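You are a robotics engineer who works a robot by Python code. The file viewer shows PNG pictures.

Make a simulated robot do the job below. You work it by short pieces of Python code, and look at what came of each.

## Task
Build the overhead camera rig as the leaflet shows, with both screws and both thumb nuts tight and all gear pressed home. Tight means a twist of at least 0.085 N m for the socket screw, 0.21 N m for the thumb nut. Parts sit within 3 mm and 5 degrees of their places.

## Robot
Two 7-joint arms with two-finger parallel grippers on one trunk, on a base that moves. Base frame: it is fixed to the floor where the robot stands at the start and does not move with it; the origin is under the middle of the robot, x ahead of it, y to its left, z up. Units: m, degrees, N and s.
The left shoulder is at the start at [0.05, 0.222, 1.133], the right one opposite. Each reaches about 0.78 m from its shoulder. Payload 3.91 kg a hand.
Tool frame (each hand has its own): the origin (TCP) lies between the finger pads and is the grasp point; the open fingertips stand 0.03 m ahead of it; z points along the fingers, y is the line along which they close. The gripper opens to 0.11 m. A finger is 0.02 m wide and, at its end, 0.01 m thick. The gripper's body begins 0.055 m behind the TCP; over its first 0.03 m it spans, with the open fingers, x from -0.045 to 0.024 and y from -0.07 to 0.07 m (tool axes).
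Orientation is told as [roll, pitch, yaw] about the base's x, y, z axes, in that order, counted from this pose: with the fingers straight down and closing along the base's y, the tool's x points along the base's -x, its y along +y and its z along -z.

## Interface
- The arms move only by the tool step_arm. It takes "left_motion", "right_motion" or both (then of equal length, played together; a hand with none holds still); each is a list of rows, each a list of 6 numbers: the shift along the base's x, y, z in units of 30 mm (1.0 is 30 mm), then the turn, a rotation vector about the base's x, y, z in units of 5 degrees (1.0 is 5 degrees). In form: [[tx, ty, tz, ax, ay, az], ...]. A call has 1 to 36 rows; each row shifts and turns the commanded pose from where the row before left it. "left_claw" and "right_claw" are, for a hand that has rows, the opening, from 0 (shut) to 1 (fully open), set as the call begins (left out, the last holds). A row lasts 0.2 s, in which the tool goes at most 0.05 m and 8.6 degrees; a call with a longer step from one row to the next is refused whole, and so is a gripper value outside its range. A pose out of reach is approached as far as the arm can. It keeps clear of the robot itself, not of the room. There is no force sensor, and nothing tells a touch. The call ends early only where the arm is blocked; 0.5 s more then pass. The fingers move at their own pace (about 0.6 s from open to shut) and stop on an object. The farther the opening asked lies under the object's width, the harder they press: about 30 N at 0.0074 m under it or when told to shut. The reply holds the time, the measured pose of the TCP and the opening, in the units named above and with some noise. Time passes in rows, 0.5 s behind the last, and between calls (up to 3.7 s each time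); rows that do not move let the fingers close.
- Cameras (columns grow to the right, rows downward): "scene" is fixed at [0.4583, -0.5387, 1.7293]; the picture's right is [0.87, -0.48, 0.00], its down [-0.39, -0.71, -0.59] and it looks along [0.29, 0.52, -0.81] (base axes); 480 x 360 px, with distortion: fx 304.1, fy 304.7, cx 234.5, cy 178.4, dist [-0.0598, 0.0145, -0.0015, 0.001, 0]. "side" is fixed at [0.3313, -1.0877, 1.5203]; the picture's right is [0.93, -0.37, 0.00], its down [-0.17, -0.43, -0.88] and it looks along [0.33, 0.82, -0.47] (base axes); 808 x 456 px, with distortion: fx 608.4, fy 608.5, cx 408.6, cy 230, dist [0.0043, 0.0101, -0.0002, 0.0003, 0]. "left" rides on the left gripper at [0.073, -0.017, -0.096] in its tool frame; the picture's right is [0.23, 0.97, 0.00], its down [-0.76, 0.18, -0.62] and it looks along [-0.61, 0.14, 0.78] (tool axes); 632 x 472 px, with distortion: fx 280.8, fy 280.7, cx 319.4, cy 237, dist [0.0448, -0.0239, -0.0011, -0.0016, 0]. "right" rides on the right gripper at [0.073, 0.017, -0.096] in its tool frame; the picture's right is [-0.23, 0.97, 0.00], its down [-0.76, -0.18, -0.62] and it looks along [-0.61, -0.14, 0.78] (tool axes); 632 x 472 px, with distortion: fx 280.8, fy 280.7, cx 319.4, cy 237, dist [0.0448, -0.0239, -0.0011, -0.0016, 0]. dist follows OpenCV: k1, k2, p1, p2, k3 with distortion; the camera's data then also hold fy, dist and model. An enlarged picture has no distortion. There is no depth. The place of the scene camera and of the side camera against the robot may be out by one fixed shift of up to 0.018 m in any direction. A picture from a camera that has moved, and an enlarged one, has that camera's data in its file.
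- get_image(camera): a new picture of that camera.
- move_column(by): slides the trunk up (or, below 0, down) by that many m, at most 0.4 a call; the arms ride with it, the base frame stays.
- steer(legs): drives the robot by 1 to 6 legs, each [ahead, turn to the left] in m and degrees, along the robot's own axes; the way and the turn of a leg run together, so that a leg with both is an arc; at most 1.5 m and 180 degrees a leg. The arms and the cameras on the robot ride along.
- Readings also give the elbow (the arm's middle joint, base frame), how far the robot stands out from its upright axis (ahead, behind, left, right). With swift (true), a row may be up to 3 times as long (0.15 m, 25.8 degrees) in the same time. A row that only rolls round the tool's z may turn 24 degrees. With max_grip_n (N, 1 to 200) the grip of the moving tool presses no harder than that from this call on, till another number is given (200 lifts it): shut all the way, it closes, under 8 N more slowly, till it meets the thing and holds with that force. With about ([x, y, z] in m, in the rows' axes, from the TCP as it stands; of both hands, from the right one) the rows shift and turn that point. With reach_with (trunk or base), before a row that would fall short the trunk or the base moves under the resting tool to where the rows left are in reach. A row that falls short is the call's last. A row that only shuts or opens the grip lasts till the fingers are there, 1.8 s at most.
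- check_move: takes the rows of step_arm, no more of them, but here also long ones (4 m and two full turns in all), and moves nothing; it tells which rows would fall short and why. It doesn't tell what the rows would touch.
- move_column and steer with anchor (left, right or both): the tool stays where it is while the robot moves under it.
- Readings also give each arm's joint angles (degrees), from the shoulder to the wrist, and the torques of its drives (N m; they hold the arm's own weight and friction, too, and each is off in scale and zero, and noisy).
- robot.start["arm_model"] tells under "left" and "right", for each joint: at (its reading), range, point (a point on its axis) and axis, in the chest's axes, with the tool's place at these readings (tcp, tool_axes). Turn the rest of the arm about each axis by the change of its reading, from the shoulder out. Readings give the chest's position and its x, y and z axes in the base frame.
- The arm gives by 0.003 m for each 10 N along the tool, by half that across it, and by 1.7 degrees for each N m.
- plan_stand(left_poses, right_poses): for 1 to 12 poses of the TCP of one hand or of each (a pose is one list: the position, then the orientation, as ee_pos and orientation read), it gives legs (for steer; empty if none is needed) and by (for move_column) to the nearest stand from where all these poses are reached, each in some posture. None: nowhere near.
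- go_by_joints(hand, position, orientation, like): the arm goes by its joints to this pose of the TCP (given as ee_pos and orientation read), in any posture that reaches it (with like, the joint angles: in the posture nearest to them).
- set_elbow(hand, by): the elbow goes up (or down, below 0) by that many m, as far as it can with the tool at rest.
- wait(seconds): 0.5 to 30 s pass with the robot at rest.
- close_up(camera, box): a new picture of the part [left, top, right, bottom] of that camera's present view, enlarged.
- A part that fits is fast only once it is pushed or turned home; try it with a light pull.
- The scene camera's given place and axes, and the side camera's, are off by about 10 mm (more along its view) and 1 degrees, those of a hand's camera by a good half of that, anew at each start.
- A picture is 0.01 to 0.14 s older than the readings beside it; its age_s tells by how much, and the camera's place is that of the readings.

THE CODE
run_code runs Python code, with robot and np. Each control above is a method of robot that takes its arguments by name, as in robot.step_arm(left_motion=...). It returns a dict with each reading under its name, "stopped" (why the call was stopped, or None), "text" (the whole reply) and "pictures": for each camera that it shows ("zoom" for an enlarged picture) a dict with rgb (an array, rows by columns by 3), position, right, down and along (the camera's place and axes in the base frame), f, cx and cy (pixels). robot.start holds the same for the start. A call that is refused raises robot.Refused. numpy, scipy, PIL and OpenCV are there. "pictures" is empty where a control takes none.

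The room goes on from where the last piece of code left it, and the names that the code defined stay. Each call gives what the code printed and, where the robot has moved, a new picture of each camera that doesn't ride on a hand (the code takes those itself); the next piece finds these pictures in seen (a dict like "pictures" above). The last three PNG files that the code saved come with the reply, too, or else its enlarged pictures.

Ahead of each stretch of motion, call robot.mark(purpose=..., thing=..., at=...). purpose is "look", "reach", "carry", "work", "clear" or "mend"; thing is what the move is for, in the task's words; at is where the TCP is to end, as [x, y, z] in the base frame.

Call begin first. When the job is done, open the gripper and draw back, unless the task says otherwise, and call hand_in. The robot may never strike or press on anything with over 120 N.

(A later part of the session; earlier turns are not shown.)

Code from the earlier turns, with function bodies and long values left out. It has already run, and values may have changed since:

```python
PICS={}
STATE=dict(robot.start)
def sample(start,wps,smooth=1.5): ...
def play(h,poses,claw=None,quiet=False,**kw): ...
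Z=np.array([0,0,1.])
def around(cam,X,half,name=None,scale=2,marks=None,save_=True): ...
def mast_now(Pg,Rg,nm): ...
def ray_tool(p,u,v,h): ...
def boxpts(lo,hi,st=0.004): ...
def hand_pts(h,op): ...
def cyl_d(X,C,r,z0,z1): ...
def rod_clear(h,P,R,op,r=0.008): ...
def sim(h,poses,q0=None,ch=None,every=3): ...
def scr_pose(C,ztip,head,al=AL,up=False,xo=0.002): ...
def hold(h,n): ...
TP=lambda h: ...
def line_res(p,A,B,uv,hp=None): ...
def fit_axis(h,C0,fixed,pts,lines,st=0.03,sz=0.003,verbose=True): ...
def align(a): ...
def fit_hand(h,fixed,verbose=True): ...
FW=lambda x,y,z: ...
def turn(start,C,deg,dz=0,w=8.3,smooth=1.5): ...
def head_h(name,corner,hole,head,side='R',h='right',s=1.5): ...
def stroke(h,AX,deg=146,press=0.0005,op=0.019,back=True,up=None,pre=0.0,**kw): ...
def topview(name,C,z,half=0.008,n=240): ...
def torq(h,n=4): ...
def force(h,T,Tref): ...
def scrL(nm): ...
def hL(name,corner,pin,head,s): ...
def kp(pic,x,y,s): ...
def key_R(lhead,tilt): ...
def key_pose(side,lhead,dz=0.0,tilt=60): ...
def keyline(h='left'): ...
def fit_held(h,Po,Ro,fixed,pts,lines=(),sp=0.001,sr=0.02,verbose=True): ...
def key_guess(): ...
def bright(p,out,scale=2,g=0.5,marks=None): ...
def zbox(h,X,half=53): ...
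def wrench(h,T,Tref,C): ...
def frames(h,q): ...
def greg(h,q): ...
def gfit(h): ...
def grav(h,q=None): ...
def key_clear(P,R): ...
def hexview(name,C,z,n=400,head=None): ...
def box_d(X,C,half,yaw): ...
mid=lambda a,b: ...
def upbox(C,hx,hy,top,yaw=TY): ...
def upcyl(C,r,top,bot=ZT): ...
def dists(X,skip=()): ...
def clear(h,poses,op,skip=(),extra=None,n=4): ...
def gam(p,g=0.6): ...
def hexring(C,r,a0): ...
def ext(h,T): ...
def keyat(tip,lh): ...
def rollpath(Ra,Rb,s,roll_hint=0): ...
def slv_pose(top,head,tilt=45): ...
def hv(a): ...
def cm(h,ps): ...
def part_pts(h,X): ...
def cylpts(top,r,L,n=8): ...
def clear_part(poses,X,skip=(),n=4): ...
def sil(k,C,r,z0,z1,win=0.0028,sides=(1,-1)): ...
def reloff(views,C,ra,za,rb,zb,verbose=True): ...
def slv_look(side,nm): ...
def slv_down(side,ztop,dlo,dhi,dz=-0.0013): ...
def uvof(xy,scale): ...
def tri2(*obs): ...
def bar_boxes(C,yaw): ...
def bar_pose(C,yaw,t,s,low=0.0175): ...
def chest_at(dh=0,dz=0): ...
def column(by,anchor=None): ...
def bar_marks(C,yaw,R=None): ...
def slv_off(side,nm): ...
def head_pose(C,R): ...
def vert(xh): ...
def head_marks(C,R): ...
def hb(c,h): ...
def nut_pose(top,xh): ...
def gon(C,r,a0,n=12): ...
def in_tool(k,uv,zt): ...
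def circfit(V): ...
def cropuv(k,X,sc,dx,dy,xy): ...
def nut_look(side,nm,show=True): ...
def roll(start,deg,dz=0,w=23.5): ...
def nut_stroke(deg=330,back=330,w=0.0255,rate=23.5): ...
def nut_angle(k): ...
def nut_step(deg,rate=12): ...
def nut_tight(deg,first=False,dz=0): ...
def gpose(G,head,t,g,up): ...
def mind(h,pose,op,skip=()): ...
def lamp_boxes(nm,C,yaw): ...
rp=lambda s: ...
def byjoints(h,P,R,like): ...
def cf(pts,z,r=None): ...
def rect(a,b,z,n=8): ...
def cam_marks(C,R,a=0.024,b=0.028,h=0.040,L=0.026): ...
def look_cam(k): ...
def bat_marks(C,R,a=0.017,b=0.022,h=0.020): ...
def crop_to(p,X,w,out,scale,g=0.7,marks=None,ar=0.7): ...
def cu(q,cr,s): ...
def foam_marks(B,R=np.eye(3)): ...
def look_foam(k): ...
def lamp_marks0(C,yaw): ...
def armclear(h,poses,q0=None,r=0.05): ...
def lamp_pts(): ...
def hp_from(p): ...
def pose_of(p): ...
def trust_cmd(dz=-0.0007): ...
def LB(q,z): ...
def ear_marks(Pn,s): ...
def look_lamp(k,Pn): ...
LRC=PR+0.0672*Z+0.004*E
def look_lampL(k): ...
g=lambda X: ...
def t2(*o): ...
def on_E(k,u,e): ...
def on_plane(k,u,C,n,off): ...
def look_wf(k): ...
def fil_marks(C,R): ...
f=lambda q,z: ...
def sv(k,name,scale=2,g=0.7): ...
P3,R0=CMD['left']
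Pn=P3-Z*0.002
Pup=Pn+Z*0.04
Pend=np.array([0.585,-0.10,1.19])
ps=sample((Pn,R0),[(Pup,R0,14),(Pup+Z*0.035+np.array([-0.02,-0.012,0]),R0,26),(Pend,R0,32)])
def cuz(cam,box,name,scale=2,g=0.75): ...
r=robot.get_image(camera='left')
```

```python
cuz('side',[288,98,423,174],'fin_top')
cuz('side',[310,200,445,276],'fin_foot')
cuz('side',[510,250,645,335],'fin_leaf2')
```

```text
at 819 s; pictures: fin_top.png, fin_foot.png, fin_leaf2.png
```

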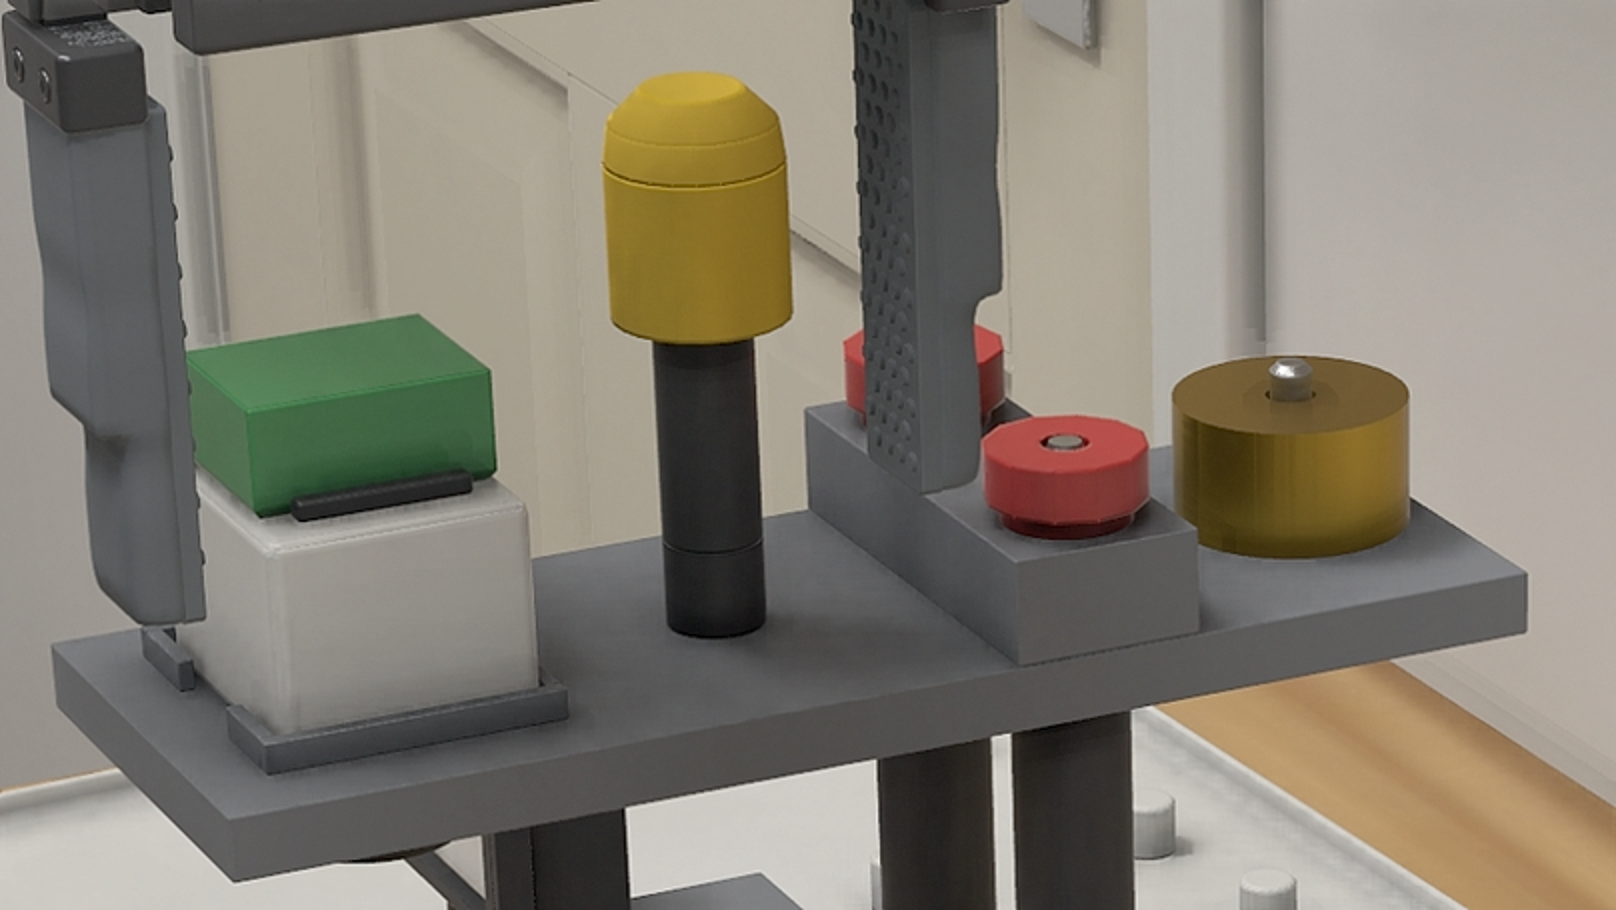

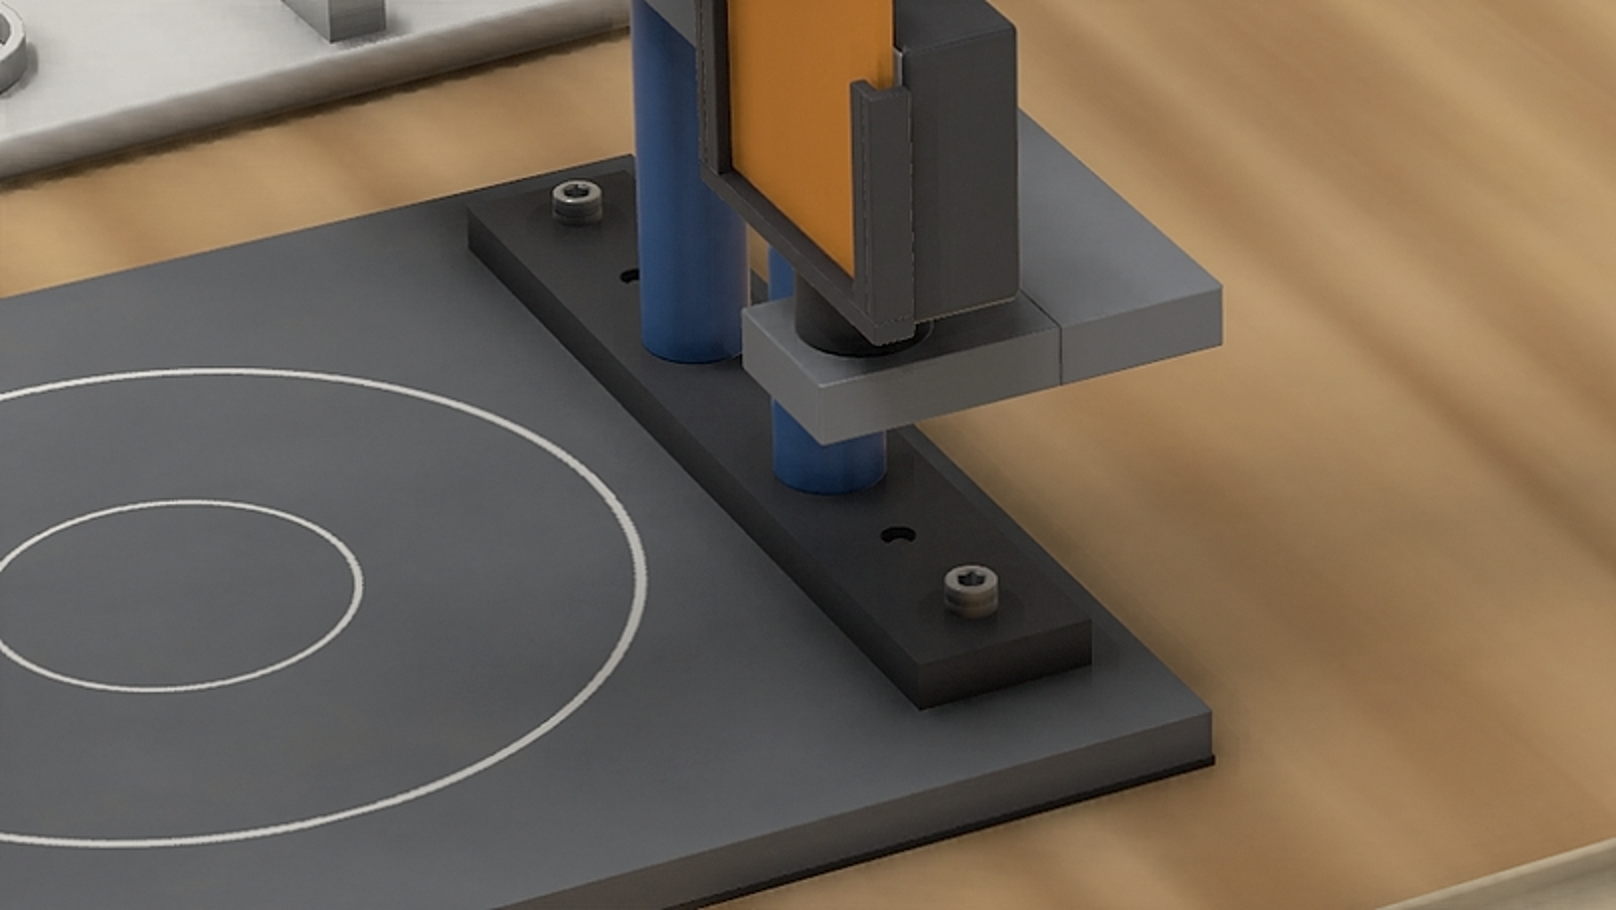

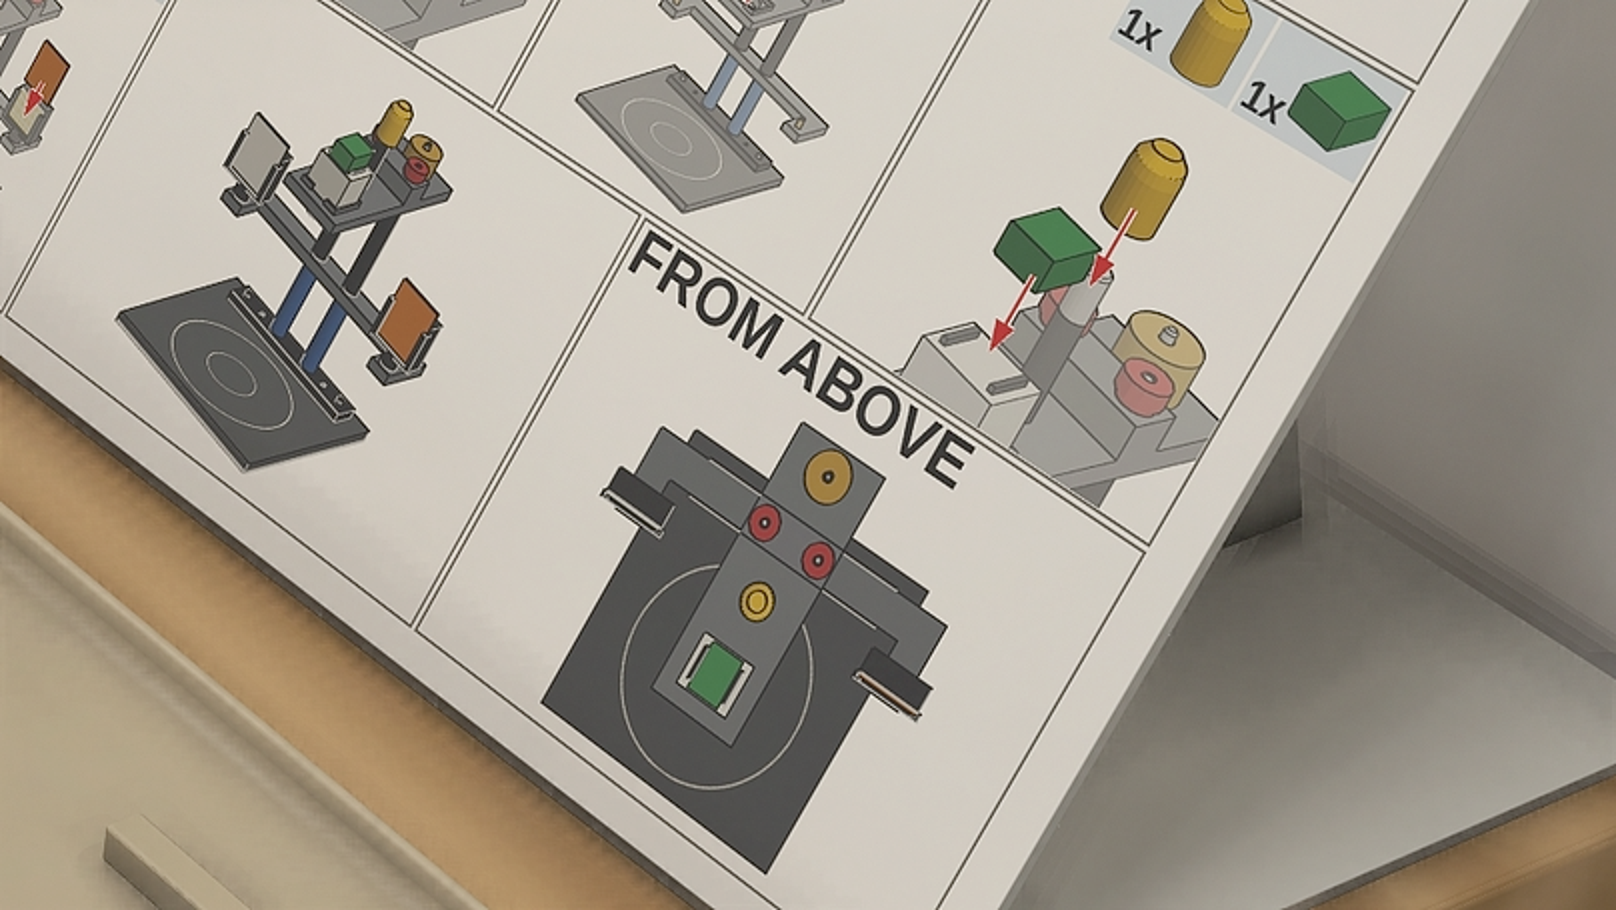

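```python
print({k:v for k,v in STATE.items() if 'open' in k.lower() or 'ee_pos' in k or 'grip' in k.lower()})
cuz('side',[300,140,400,200],'fin_left')
cuz('scene',[130,70,330,240],'fin_scene')
```

```text
{'left_ee_pos': [0.5857, -0.0983, 1.187], 'left_opening': 0.11, 'right_ee_pos': [0.2446, -0.364, 0.9943], 'right_opening': 0.0206}
at 819 s; pictures: fin_left.png, fin_scene.png
```

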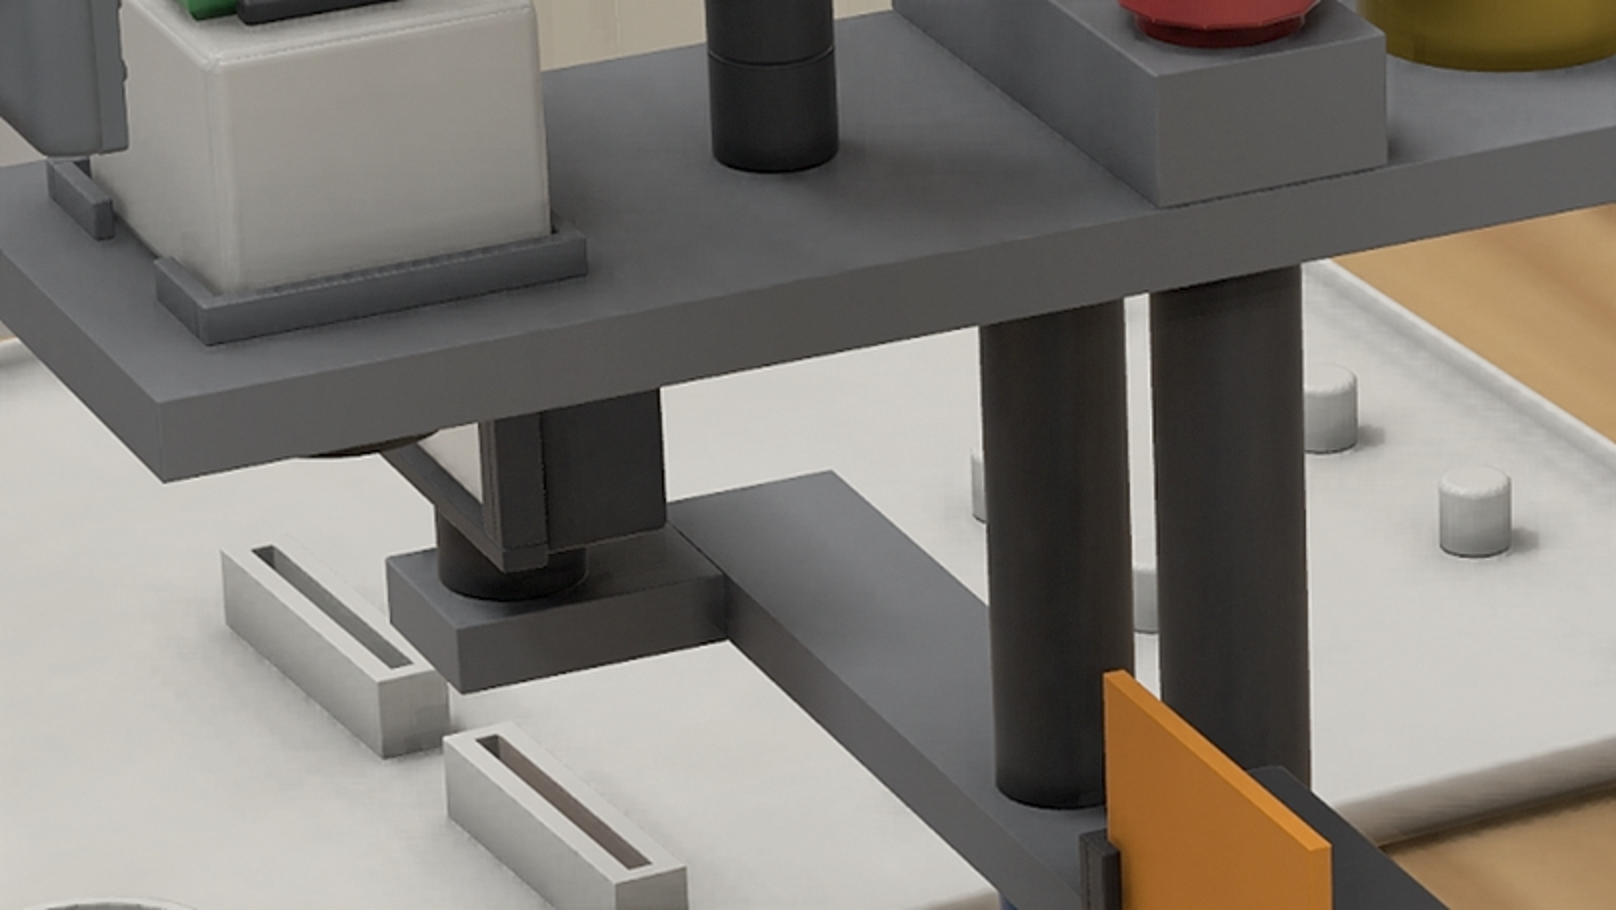

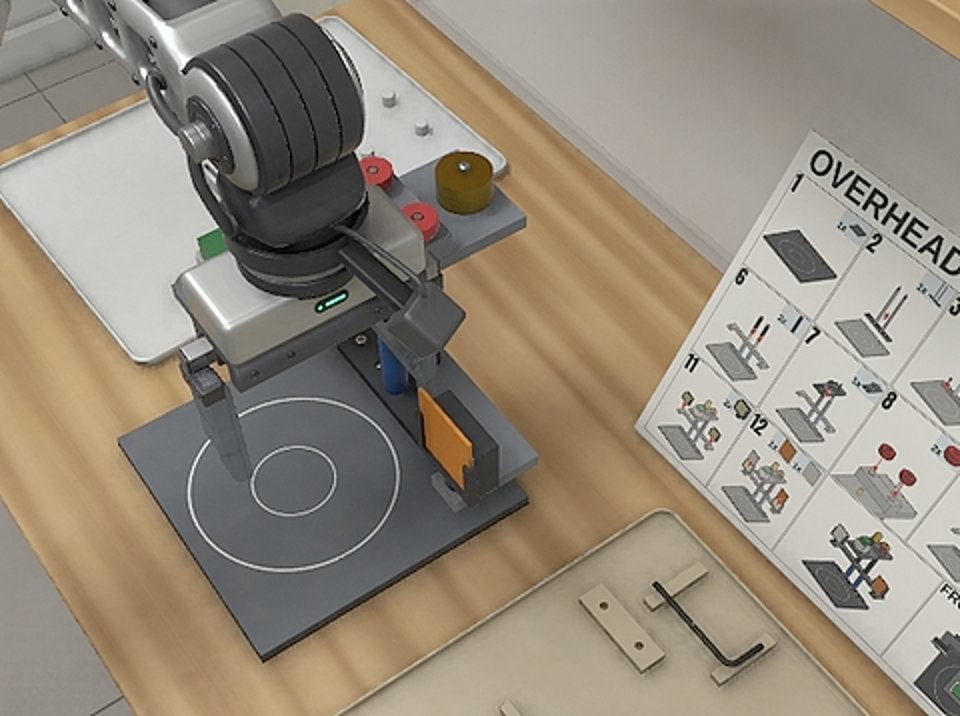

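Request:
hand_in()

```text
Handed in.
```

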